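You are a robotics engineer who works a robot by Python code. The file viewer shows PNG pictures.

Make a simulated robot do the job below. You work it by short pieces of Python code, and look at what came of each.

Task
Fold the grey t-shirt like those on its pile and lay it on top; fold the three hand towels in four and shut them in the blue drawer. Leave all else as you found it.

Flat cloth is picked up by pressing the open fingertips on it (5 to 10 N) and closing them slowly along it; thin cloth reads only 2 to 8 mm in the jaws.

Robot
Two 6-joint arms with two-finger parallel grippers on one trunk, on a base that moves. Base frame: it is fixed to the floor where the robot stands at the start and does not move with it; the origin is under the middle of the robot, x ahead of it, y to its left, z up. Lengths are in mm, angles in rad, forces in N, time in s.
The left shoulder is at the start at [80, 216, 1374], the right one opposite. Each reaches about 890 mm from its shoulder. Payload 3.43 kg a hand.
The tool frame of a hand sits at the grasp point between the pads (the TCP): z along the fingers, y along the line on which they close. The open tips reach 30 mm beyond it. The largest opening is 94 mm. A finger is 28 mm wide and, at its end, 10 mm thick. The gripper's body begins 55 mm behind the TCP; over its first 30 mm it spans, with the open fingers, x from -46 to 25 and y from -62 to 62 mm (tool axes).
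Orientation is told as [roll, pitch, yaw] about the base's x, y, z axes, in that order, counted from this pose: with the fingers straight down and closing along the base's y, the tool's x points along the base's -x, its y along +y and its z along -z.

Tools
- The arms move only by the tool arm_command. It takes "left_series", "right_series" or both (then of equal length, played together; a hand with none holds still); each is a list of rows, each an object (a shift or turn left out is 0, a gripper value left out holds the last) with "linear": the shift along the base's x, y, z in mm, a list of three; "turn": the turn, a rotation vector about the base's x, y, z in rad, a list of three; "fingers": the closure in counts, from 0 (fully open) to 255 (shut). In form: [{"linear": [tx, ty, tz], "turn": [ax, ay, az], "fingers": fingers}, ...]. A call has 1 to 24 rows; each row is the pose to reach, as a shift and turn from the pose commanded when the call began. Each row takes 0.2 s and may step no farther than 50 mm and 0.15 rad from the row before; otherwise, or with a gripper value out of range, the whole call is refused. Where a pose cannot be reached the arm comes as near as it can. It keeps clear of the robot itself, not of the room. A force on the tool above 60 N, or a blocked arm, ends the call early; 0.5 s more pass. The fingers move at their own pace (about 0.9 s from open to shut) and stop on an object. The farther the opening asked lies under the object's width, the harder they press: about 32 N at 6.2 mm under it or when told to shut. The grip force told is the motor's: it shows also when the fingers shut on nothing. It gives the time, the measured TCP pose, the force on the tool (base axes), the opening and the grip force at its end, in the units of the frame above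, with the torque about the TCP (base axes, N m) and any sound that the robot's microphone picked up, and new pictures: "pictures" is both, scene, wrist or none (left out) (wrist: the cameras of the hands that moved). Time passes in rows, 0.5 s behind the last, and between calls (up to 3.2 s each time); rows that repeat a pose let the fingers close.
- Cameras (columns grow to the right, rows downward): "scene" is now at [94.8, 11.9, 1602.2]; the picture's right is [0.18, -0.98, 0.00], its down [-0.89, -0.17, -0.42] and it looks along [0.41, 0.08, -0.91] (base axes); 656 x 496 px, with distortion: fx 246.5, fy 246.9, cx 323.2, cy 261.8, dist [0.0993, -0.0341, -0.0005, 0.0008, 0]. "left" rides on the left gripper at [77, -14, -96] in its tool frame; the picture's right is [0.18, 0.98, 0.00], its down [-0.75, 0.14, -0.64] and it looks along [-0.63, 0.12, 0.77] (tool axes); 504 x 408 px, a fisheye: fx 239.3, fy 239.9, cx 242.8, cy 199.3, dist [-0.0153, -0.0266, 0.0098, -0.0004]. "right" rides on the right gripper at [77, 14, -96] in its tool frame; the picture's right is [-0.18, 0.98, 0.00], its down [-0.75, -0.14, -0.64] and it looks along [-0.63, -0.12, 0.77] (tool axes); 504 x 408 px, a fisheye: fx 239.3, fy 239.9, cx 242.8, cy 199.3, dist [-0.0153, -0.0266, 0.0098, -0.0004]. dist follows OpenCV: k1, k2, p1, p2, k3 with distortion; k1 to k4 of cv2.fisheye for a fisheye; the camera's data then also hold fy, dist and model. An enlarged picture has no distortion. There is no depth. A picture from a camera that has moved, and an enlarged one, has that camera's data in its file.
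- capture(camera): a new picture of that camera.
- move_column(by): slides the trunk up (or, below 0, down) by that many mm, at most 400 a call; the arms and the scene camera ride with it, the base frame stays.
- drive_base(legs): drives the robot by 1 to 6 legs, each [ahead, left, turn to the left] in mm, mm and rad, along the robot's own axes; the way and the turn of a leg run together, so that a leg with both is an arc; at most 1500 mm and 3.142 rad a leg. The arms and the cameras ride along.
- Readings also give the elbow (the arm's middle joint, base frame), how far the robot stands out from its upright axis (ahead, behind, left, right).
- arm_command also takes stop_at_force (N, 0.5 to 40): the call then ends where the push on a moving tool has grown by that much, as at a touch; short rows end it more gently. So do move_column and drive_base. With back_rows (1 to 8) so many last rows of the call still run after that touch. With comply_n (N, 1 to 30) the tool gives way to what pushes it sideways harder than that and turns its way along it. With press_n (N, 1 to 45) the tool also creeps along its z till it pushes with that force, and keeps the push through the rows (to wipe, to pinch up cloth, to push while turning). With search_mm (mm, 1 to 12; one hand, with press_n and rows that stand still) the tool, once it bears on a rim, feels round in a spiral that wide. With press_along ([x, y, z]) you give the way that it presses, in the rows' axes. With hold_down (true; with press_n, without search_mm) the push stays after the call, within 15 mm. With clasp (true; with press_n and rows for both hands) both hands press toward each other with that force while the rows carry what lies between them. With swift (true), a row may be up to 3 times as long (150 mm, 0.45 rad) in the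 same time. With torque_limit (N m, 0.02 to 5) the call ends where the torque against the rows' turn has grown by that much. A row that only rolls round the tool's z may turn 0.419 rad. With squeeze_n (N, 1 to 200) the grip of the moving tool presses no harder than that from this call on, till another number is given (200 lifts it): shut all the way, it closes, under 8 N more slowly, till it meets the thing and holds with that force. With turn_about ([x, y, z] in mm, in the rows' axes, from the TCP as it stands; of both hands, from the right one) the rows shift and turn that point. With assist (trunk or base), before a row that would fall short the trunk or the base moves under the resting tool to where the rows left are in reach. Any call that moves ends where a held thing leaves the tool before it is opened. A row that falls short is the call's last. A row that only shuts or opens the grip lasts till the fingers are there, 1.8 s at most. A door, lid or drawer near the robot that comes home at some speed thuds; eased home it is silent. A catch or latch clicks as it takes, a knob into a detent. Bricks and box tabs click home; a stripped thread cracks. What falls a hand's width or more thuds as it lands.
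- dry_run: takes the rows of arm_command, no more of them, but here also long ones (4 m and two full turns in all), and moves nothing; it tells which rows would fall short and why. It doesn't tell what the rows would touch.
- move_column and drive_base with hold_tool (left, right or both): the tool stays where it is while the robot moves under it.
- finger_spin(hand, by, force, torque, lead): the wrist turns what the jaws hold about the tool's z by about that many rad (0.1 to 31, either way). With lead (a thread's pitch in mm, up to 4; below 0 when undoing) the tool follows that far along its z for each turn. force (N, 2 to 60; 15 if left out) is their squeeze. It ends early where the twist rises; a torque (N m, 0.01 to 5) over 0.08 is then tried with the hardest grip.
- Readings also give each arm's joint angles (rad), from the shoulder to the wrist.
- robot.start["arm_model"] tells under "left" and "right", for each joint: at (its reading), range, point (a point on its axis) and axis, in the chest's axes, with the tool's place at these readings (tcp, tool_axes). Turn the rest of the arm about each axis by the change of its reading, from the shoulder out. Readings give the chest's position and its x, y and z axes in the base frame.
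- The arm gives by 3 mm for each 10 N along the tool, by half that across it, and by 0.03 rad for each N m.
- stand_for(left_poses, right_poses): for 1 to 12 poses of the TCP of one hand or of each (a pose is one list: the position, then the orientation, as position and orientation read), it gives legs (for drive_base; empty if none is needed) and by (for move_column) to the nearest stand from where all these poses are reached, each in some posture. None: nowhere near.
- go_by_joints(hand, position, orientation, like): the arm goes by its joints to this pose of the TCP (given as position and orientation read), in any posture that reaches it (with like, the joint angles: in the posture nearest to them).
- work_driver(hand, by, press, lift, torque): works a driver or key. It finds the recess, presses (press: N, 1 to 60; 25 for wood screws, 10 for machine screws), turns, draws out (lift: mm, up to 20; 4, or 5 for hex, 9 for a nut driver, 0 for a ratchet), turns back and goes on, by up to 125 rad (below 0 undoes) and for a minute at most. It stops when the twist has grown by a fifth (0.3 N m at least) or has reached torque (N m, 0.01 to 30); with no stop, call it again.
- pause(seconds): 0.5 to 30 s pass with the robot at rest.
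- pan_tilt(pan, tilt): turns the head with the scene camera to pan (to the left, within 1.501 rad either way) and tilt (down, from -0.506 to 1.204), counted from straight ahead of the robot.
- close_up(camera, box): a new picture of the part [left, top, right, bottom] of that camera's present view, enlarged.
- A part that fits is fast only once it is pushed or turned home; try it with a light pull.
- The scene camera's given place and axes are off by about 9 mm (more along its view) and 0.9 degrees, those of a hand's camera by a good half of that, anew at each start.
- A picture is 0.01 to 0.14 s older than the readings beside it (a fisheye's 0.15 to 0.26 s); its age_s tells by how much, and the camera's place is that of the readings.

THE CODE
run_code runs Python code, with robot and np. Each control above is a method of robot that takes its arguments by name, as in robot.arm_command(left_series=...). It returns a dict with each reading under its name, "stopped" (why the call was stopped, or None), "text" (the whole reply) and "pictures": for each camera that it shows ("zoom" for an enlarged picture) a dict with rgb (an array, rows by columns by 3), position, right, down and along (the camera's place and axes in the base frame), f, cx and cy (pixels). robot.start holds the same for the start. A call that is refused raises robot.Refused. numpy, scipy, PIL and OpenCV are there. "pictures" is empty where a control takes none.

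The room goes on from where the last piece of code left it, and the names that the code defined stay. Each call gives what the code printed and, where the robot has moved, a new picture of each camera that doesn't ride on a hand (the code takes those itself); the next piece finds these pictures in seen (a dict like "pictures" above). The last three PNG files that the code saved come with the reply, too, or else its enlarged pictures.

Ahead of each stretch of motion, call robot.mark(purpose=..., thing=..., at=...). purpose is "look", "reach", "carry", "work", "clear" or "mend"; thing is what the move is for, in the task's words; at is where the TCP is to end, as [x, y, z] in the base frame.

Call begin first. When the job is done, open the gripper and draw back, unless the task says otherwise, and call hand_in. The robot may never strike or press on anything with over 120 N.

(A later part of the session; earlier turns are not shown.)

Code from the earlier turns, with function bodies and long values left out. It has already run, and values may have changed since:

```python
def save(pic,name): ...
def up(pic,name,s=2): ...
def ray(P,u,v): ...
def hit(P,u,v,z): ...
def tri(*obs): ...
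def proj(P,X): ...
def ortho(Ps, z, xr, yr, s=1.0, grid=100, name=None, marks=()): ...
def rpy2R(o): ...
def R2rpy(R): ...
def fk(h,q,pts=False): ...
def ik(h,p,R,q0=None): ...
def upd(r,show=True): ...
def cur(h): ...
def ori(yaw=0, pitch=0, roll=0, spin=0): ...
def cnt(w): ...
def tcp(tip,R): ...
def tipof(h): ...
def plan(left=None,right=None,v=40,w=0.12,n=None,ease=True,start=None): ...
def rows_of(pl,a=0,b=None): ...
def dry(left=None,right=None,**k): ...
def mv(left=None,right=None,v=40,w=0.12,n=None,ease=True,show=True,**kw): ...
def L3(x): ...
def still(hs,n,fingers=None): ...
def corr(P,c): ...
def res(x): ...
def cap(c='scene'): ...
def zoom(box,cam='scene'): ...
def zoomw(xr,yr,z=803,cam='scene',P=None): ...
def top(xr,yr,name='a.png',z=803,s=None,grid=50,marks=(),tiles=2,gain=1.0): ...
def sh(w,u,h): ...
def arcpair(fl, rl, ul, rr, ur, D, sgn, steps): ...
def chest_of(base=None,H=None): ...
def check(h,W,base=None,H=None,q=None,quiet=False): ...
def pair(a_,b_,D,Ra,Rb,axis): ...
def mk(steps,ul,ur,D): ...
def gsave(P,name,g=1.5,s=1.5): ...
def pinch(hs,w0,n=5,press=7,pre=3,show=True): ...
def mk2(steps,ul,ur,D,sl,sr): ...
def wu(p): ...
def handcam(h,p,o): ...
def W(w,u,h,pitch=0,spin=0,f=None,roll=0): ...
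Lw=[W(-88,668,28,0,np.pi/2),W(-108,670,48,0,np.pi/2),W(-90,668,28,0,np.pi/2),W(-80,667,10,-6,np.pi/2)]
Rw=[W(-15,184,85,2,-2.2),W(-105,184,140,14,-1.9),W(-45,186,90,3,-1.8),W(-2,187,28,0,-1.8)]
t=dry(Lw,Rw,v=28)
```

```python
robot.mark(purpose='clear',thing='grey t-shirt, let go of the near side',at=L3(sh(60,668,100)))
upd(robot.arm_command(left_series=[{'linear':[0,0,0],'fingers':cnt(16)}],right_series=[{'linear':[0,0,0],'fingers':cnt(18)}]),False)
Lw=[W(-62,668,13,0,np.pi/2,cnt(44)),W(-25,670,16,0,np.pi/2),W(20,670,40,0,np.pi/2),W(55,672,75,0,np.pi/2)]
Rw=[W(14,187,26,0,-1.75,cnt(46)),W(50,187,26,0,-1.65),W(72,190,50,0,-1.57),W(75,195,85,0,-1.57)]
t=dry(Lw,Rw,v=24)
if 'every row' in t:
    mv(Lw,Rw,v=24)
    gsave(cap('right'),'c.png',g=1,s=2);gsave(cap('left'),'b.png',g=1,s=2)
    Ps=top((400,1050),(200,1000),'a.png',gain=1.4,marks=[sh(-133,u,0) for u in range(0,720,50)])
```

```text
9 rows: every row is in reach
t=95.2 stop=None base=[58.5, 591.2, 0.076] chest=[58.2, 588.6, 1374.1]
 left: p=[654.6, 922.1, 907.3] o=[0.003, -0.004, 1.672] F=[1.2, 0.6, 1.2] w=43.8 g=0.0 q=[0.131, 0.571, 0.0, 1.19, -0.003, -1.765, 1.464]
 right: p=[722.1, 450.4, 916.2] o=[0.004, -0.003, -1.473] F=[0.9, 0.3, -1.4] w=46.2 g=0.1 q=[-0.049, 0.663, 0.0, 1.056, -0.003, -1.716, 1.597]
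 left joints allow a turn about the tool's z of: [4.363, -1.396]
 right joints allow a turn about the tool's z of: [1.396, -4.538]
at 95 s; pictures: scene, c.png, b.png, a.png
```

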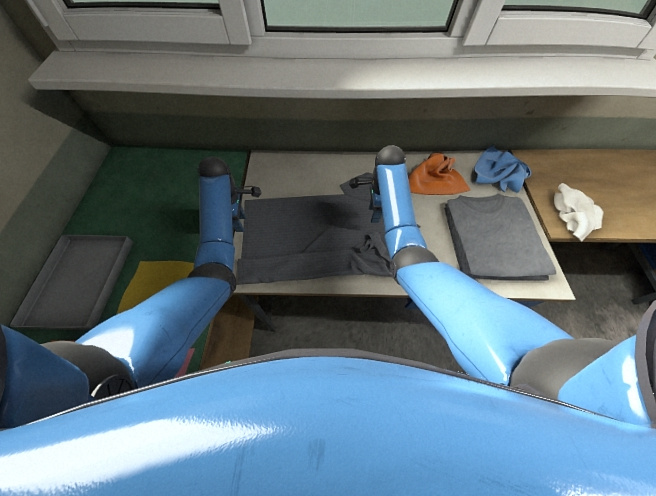

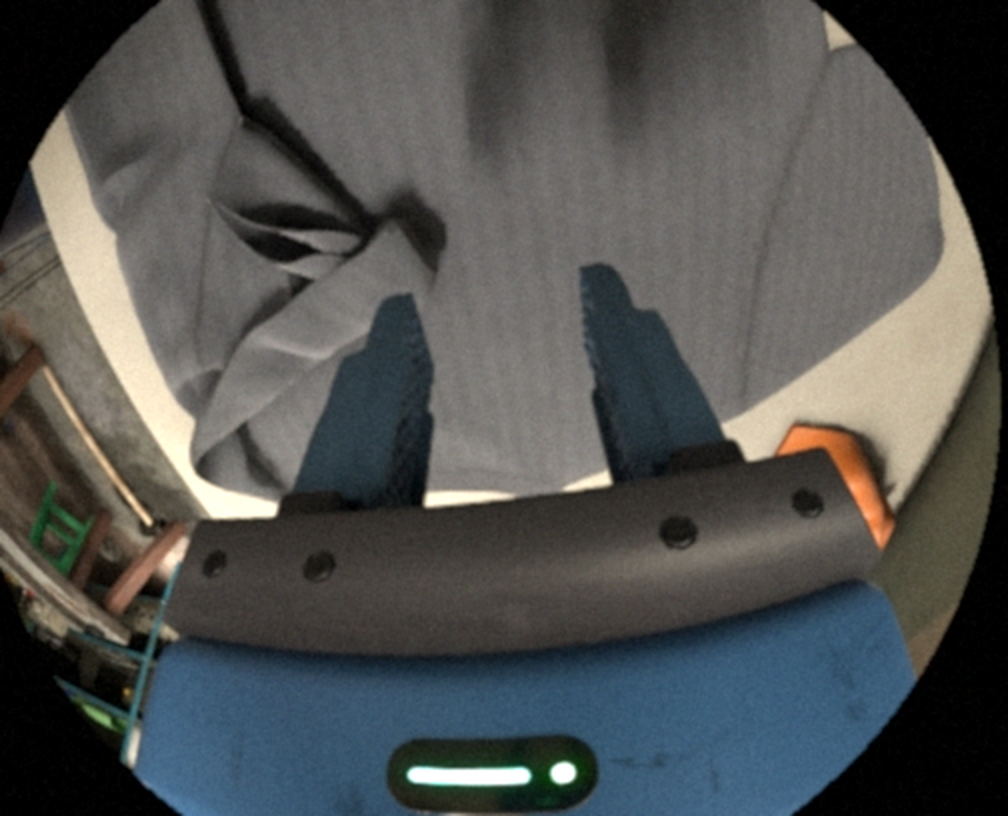

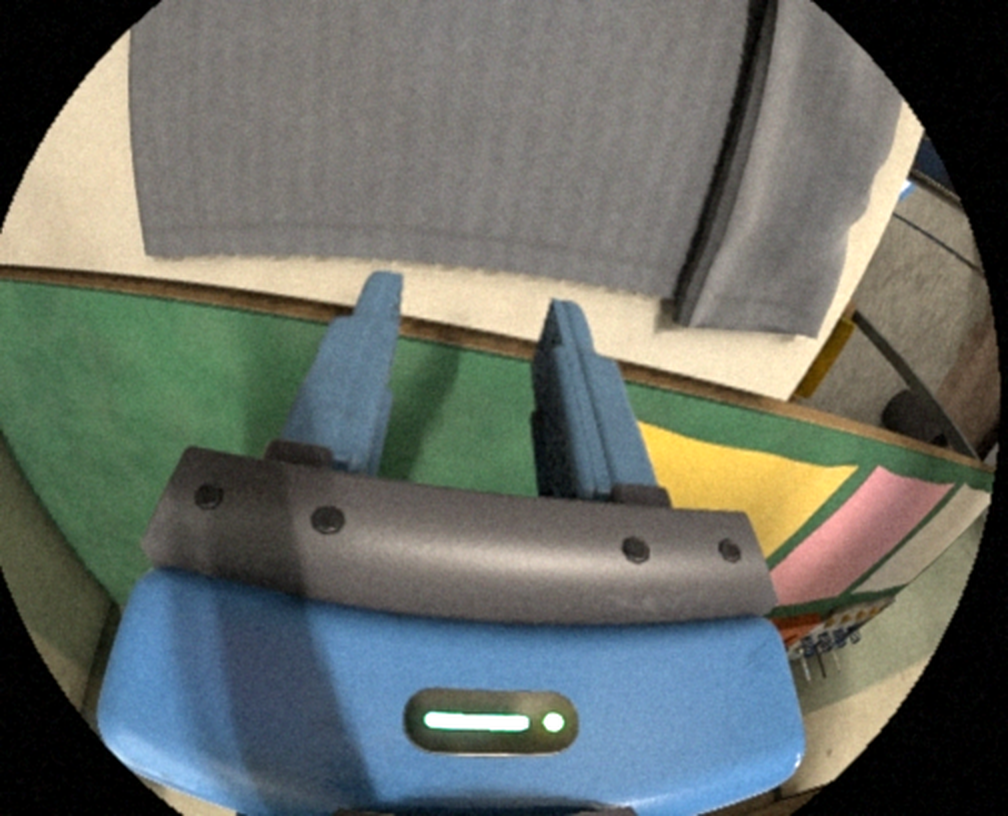

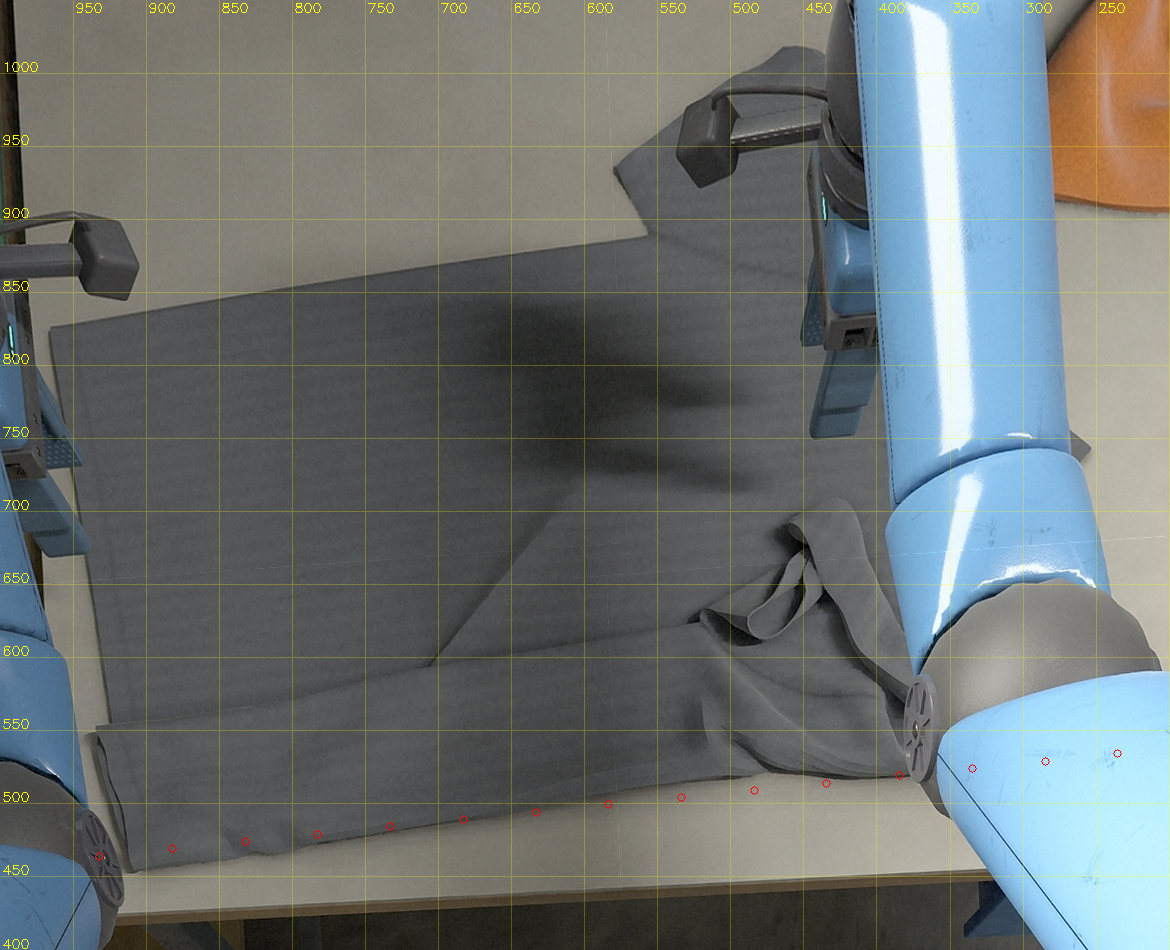

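```python
Zr=zoom([70,40,250,260],'right');gsave(Zr,'b.png',g=1,s=1.8)
Zs=zoom([335,220,405,280]);gsave(Zs,'a.png',g=1.2)
```

```text
at 95 s; pictures: b.png, a.png
```

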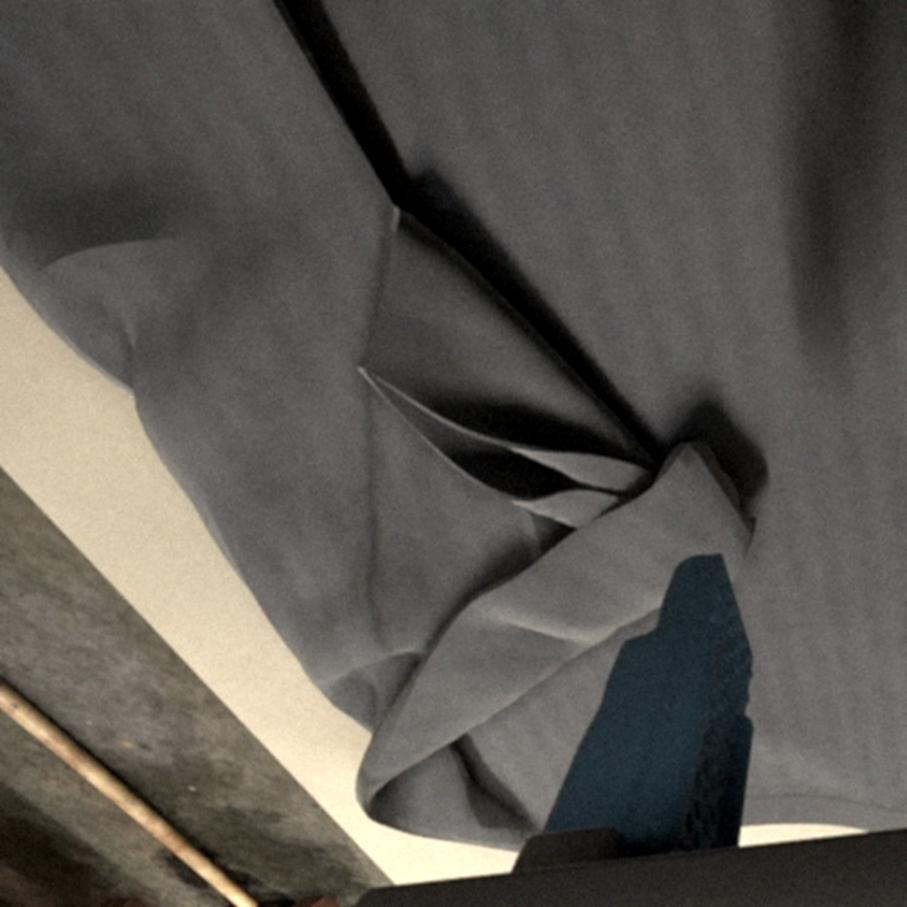

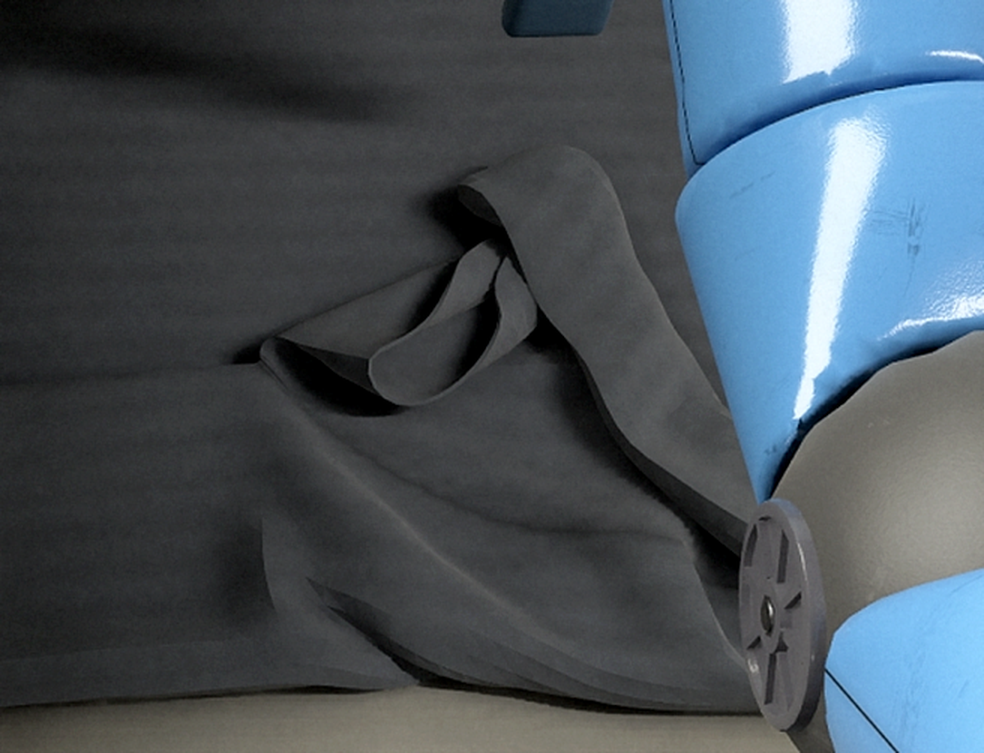

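```python
for nm,(u1,v1),(u2,v2) in [('cuffcorner',(368,362),(361,369)),('bandcorner',(457,187),(689,442)),('armpit',(262,348),(396,210)),('band kink',(628,445),(468,604)),('cuff meet',(500,255),(635,485)),('cuff mid a',(455,262),(515,448)),('notch',(418,683),(134,392))]:
    print(nm,tri((Zs,u1/1.5,v1/1.5),(Zr,u2/1.8,v2/1.8)))
_=ortho([cap('right'),Zr],815,(460,760),(220,600),3,grid=20,name='a.png',marks=[sh(-133,u,0) for u in range(0,720,25)])
```

```text
cuffcorner (array([606.4, 493.5, 837.5]), [0.1, 0.1])
bandcorner (array([679.2, 464.6, 821. ]), [0.2, 0.2])
armpit (array([620.3, 522.4, 818.3]), [0.3, 0.3])
band kink (array([592.8, 416.9, 822. ]), [0.6, 0.6])
cuff meet (array([658.8, 451.4, 816.3]), [0.4, 0.4])
cuff mid a (array([638.8, 471. , 841.6]), [2.3, 2.3])
notch (array([518.1, 481.7, 810.4]), [6.1, 6.1])
at 95 s; pictures: a.png
```

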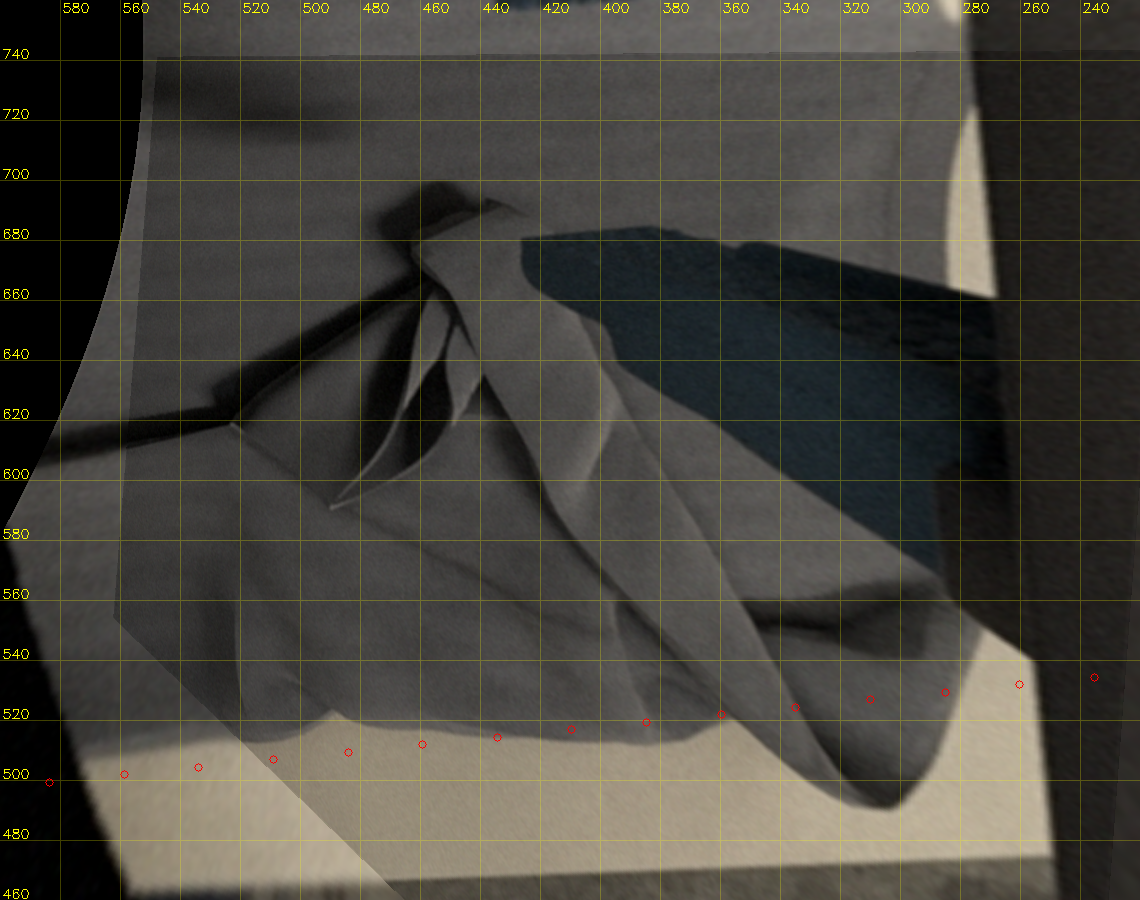

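```python
g=np.array([682,444,838.5])
robot.mark(purpose='mend',thing='grey t-shirt, take the sleeve tip',at=L3(g))
mv(None,[(g+[5,2,52],ori(0.42),cnt(62)),(g+[0,0,22],ori(0.42))],v=25,w=0.14)
gsave(zoom([90,40,390,260],'right'),'b.png',g=1,s=1.8)
P=cap('right');_=ortho([P],820,(560,760),(340,560),4,grid=20,name='a.png',marks=[g])
```

```text
t=99.0 stop=None base=[58.5, 591.2, 0.076] chest=[58.2, 588.4, 1374.1]
 left: p=[654.5, 922.1, 907.2] o=[0.003, -0.004, 1.672] F=[1.1, 0.5, 1.1] w=43.8 g=0.0 q=[0.131, 0.569, 0.0, 1.192, -0.003, -1.763, 1.464]
 right: p=[682.0, 444.0, 860.9] o=[-0.004, 0.002, 0.417] F=[1.1, -0.2, 1.0] w=62.1 g=0.2 q=[-0.047, 0.52, 0.0, 1.129, -0.005, -1.649, -0.293]
 right joints allow a turn about the tool's z of: [3.316, -2.618]
at 99 s; pictures: scene, b.png, a.png
```

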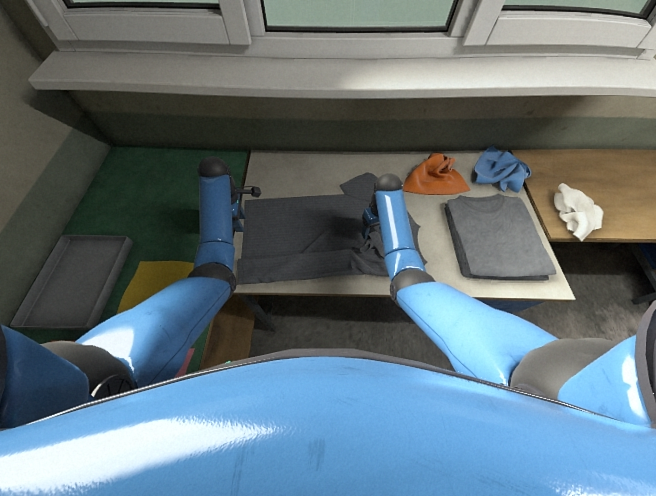

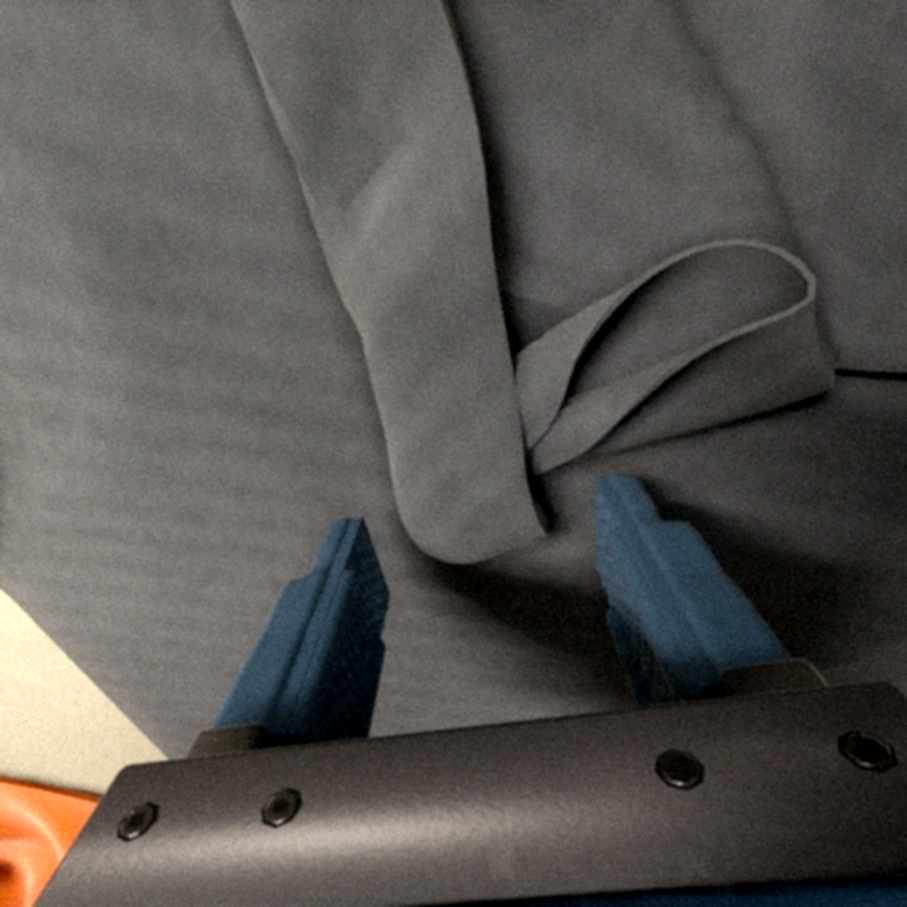

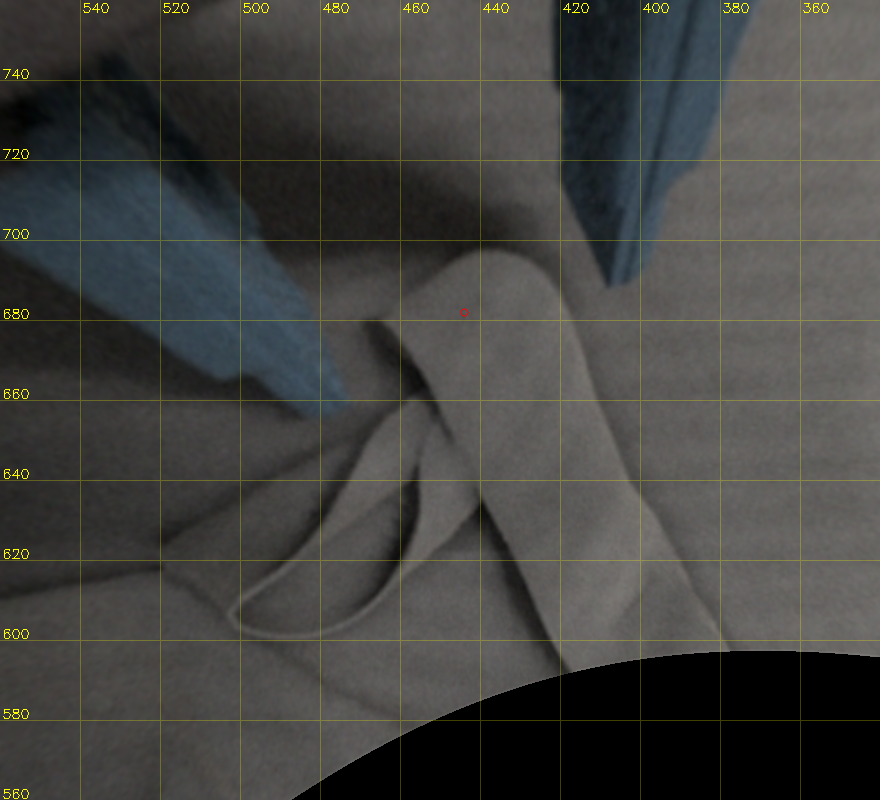

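```python
g=np.array([688,445,839.])
mv(None,[(g,ori(0.42))],v=22,show=False)
upd(robot.arm_command(right_series=[{'linear':[0,0,0],'fingers':f} for f in (190,255,255)]),False)
robot.mark(purpose='mend',thing='grey t-shirt, draw the sleeve out',at=[712,432,880])
mv(None,[(g+[3,-3,32],ori(0.42)),([712,432,880],ori(0.5))],v=20)
gsave(zoom([60,0,420,260],'right'),'b.png',g=1,s=1.8)
Ps=top((400,850),(200,1000),'a.png',gain=1.4,marks=[sh(-133,u,0) for u in range(0,720,50)])
```

```text
t=108.1 stop=None base=[58.5, 591.2, 0.076] chest=[58.2, 588.6, 1374.1]
 left: p=[654.5, 922.2, 907.2] o=[0.003, -0.004, 1.672] F=[1.1, 0.6, 1.3] w=43.8 g=0.0 q=[0.131, 0.569, 0.0, 1.192, -0.003, -1.763, 1.464]
 right: p=[710.9, 431.8, 880.1] o=[0.003, -0.005, 0.492] F=[-1.1, 1.3, -1.4] w=5.4 g=31.9 q=[-0.016, 0.613, 0.0, 1.031, 0.005, -1.639, -0.4]
 right joints allow a turn about the tool's z of: [3.316, -2.618]
at 109 s; pictures: scene, b.png, a.png
```

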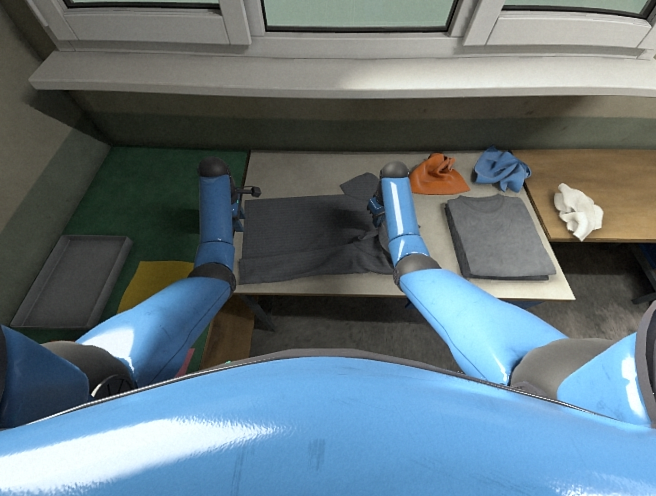

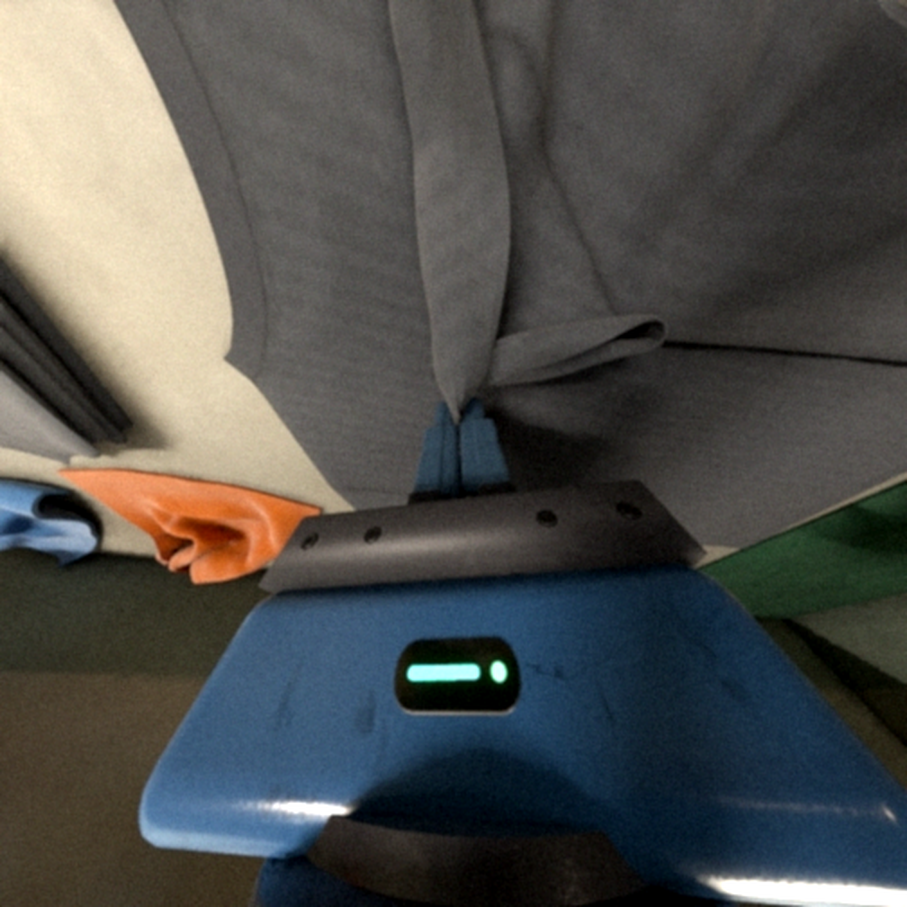

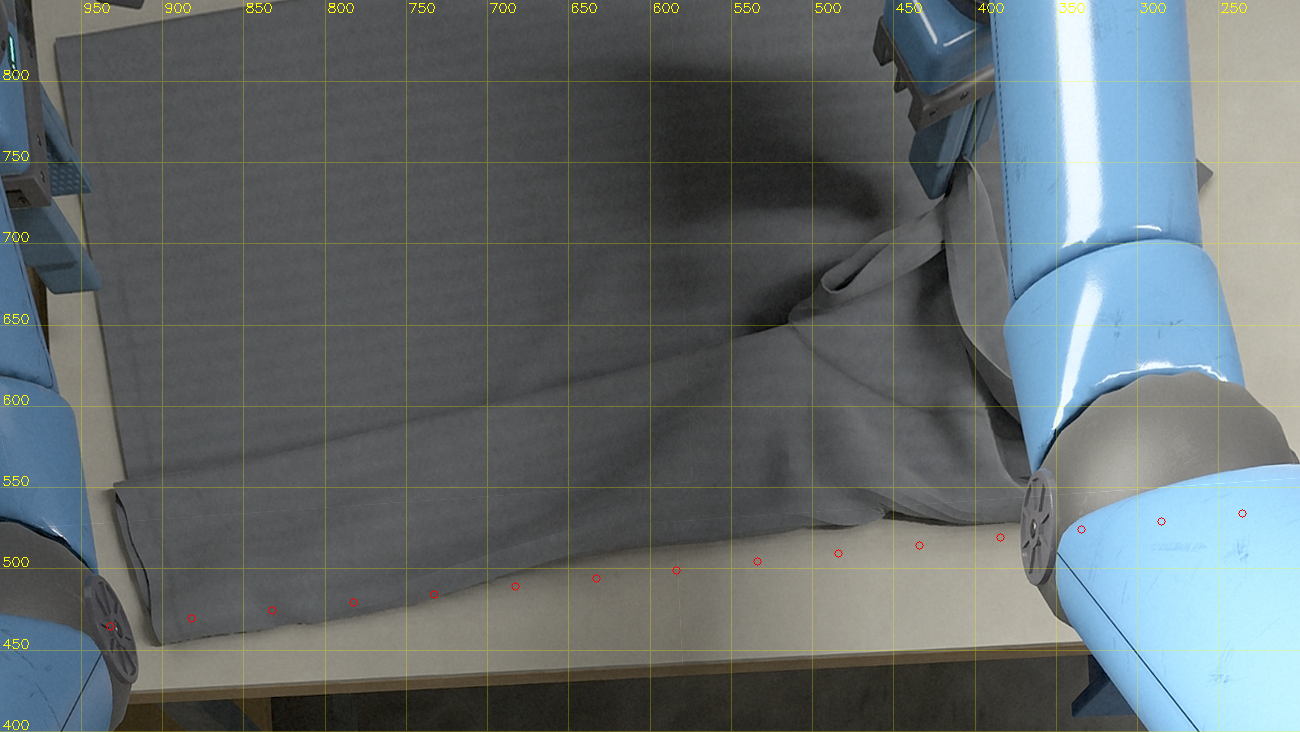

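```python
robot.mark(purpose='mend',thing='grey t-shirt, set the cuff back',at=[676,448,845])
mv(None,[([690,444,872],ori(0.45)),([674,449,846],ori(0.42))],v=20,show=False)
upd(robot.arm_command(right_series=[{'linear':[0,0,0],'fingers':cnt(50)}]),False)
mv(None,[([672,447,885],ori(0.42)),([625,432,900],ori(0.45,2))],v=25)
Zr=zoom([90,0,390,240],'right');gsave(Zr,'b.png',g=1,s=1.8)
Zs=zoom([335,215,415,285]);gsave(Zs,'a.png',g=1.2)
```

```text
t=113.6 stop=None base=[58.5, 591.2, 0.076] chest=[57.9, 588.4, 1374.1]
 left: p=[654.3, 922.1, 907.4] o=[0.003, -0.004, 1.672] F=[1.0, 0.5, 1.3] w=43.8 g=0.1 q=[0.131, 0.569, 0.0, 1.19, -0.003, -1.763, 1.464]
 right: p=[623.8, 431.7, 899.9] o=[0.0, -0.04, 0.445] F=[0.3, -0.2, -0.4] w=49.8 g=0.0 q=[-0.03, 0.326, 0.0, 1.557, 0.014, -1.845, -0.335]
 right joints allow a turn about the tool's z of: [3.316, -2.618]
at 114 s; pictures: scene, b.png, a.png
```

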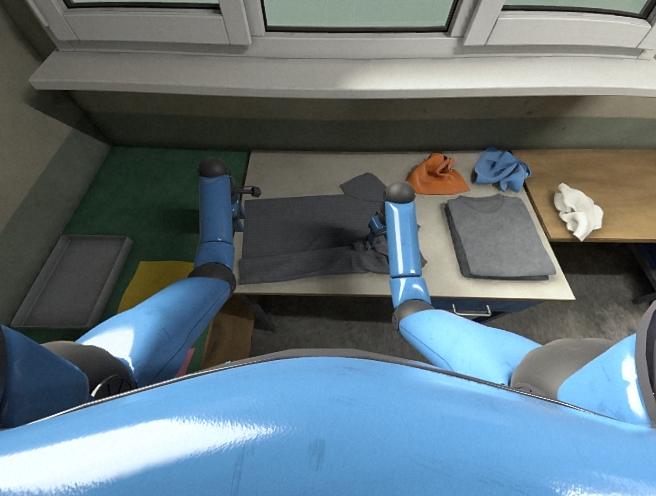

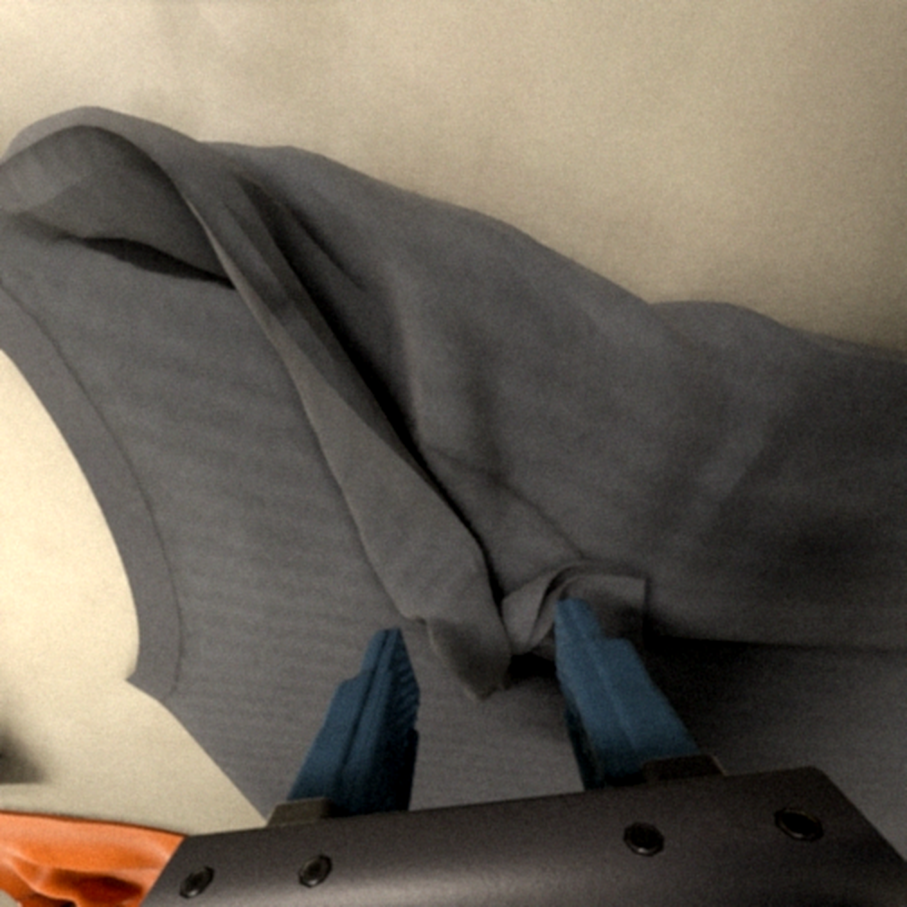

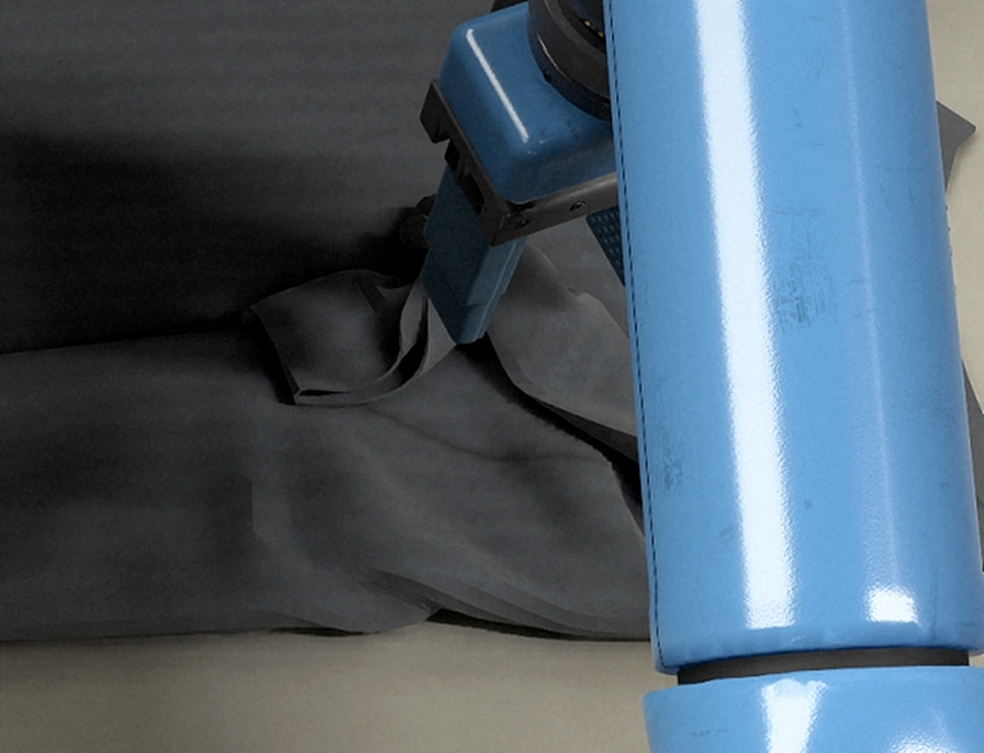

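```python
Zr1=Zr
for u,v in [(90,107),(200,142),(215,235),(270,335),(330,400),(400,445),(470,530),(415,615)]:
    print((u,v),hit(Zr1,u/1.8,v/1.8,825).round(),hit(Zr1,u/1.8,v/1.8,840).round())
robot.mark(purpose='mend',thing='grey t-shirt, take the shoulder seam',at=[575,378,850])
mv(None,[([576,378,890],ori(0.62),cnt(50))],v=25)
Zr=zoom([90,0,390,240],'right');gsave(Zr,'b.png',g=1,s=1.8)
```

```text
(90, 107) [532. 311. 825.] [534. 320. 840.]
(200, 142) [531. 335. 825.] [533. 342. 840.]
(215, 235) [545. 337. 825.] [546. 343. 840.]
(270, 335) [562. 350. 825.] [561. 355. 840.]
(330, 400) [573. 368. 825.] [571. 371. 840.]
(400, 445) [579. 391. 825.] [576. 393. 840.]
(470, 530) [599. 422. 825.] [595. 421. 840.]
(415, 615) [641. 408. 825.] [633. 408. 840.]
t=114.9 stop=None base=[58.5, 591.2, 0.076] chest=[58.2, 588.6, 1374.1]
 left: p=[654.5, 922.2, 907.2] o=[0.003, -0.004, 1.672] F=[1.1, 0.5, 1.3] w=43.8 g=0.1 q=[0.131, 0.569, 0.0, 1.19, -0.003, -1.763, 1.464]
 right: p=[576.3, 378.4, 889.2] o=[-0.002, 0.003, 0.621] F=[0.6, 1.2, -0.1] w=49.8 g=0.1 q=[0.077, 0.206, 0.0, 1.695, -0.003, -1.902, -0.625]
 right joints allow a turn about the tool's z of: [3.491, -2.269]
at 115 s; pictures: scene, b.png
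```

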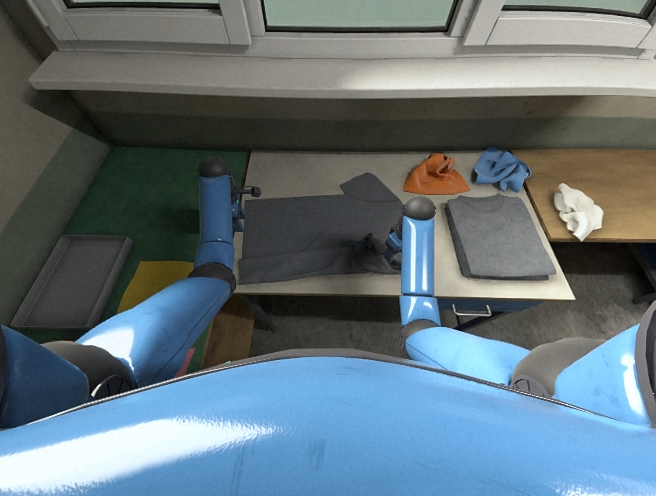

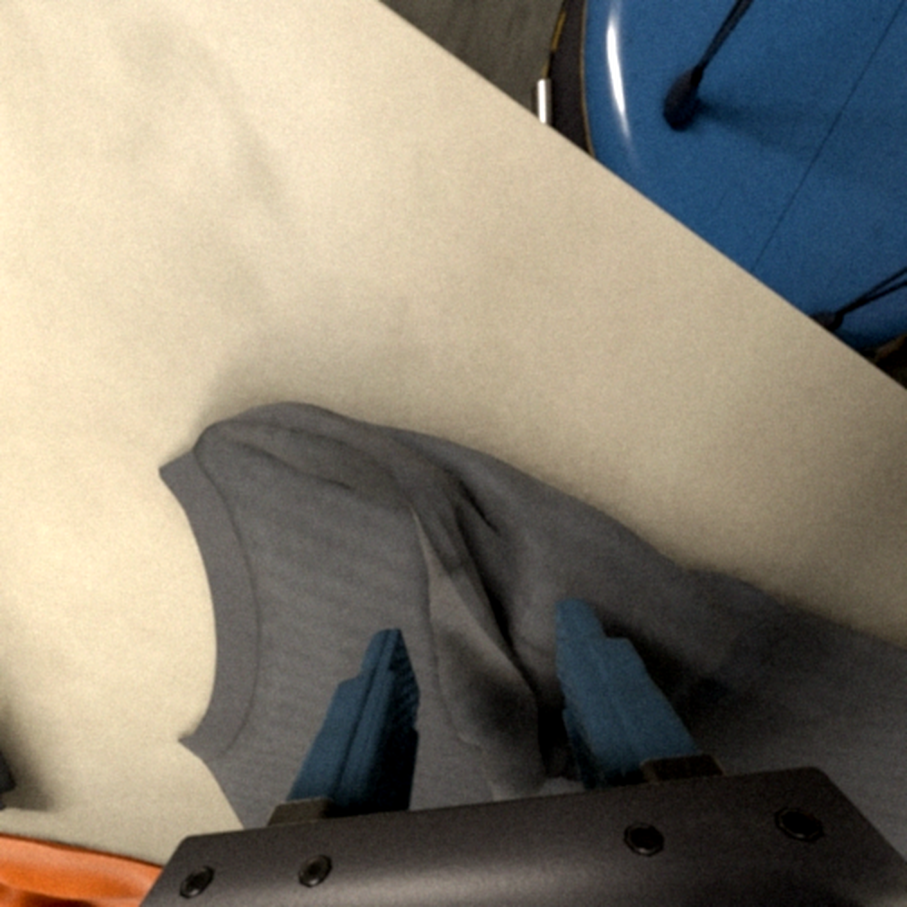

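```python
for nm,(u1,v1),(u2,v2) in [('loop',(90,107),(290,403)),('armhole',(272,318),(445,570)),('kink',(477,540),(535,700)),('notch',(415,618),(465,742)),('ridge0',(190,195),(413,507)),('neckfar',(127,680),(178,741)),('dark',(85,240),(300,468))]:
    print(nm,tri((Zr1,u1/1.8,v1/1.8),(Zr,u2/1.8,v2/1.8)))
Zs=zoom([335,215,415,285]);gsave(Zs,'a.png',g=1.2)
_=ortho([cap('right'),Zr],806,(460,760),(220,600),3,grid=20,name='b.png',marks=[sh(-133,u,0) for u in range(0,720,25)])
```

```text
loop (array([536.2, 298. , 814.5]), [8.0, 8.0])
armhole (array([557.8, 357.6, 847.7]), [1.0, 1.0])
kink (array([603. , 424.7, 827.3]), [1.8, 1.8])
notch (array([644.8, 407. , 824.8]), [2.2, 2.2])
ridge0 (array([543.1, 341.7, 850.1]), [1.8, 1.8])
neckfar (array([732.7, 258.2, 810. ]), [0.9, 0.9])
dark (array([556.3, 300.9, 822.8]), [0.7, 0.7])
at 115 s; pictures: a.png, b.png
```

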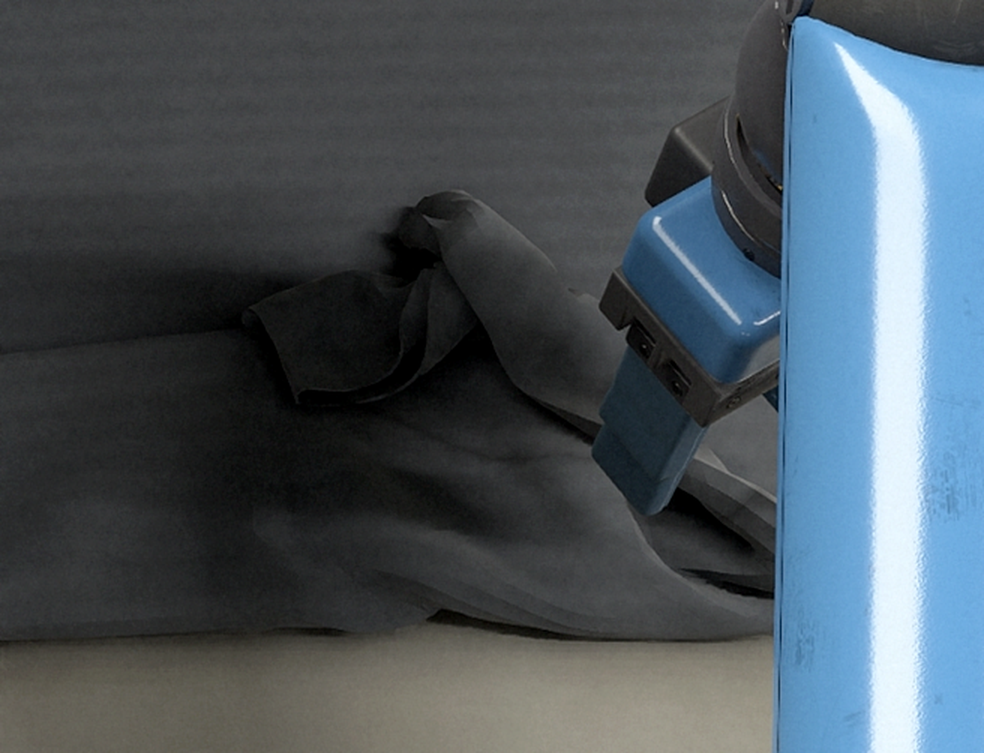

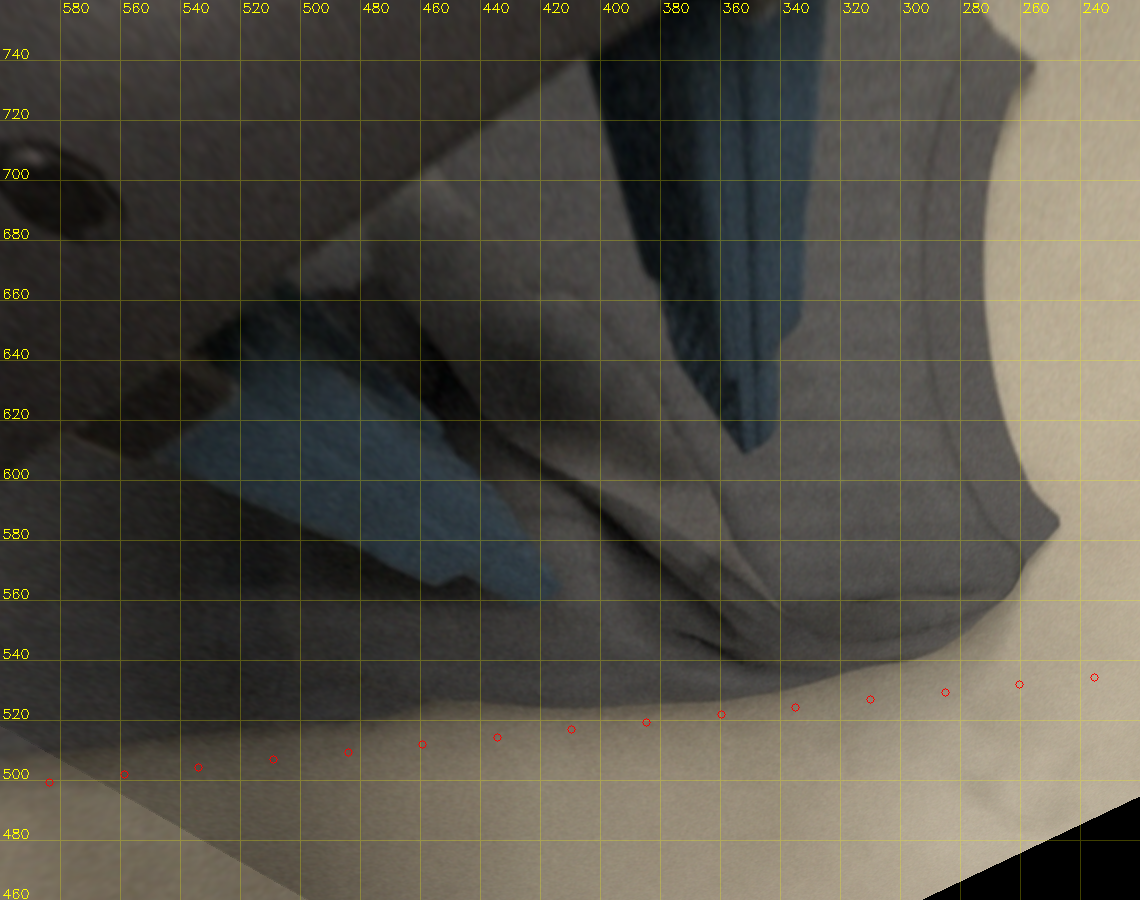

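```python
g=np.array([577,379,857.])
mv(None,[(g,ori(0.72))],v=20,show=False)
upd(robot.arm_command(right_series=[{'linear':[0,0,0],'fingers':f} for f in (200,255,255)]),False)
robot.mark(purpose='mend',thing='grey t-shirt, lay the shoulder flat',at=[640,338,850])
mv(None,[([595,366,876],ori(0.72)),([632,341,862],ori(0.75))],v=20)
Zr=zoom([60,0,420,260],'right');gsave(Zr,'b.png',g=1,s=1.8)
Ps=top((400,850),(200,1000),'a.png',gain=1.4,marks=[sh(-133,u,0) for u in range(0,720,50)])
```

```text
t=123.9 stop=None base=[58.5, 591.2, 0.076] chest=[58.4, 588.5, 1374.1]
 left: p=[654.6, 922.1, 907.0] o=[0.003, -0.004, 1.672] F=[1.0, 0.6, 1.3] w=43.8 g=0.0 q=[0.131, 0.569, 0.0, 1.192, -0.003, -1.763, 1.464]
 right: p=[631.8, 340.6, 861.6] o=[-0.003, -0.004, 0.747] F=[-0.6, 0.4, 0.9] w=2.7 g=9.9 q=[0.157, 0.351, 0.0, 1.401, 0.0, -1.745, -0.827]
 right joints allow a turn about the tool's z of: [3.84, -2.094]
at 124 s; pictures: scene, b.png, a.png
```

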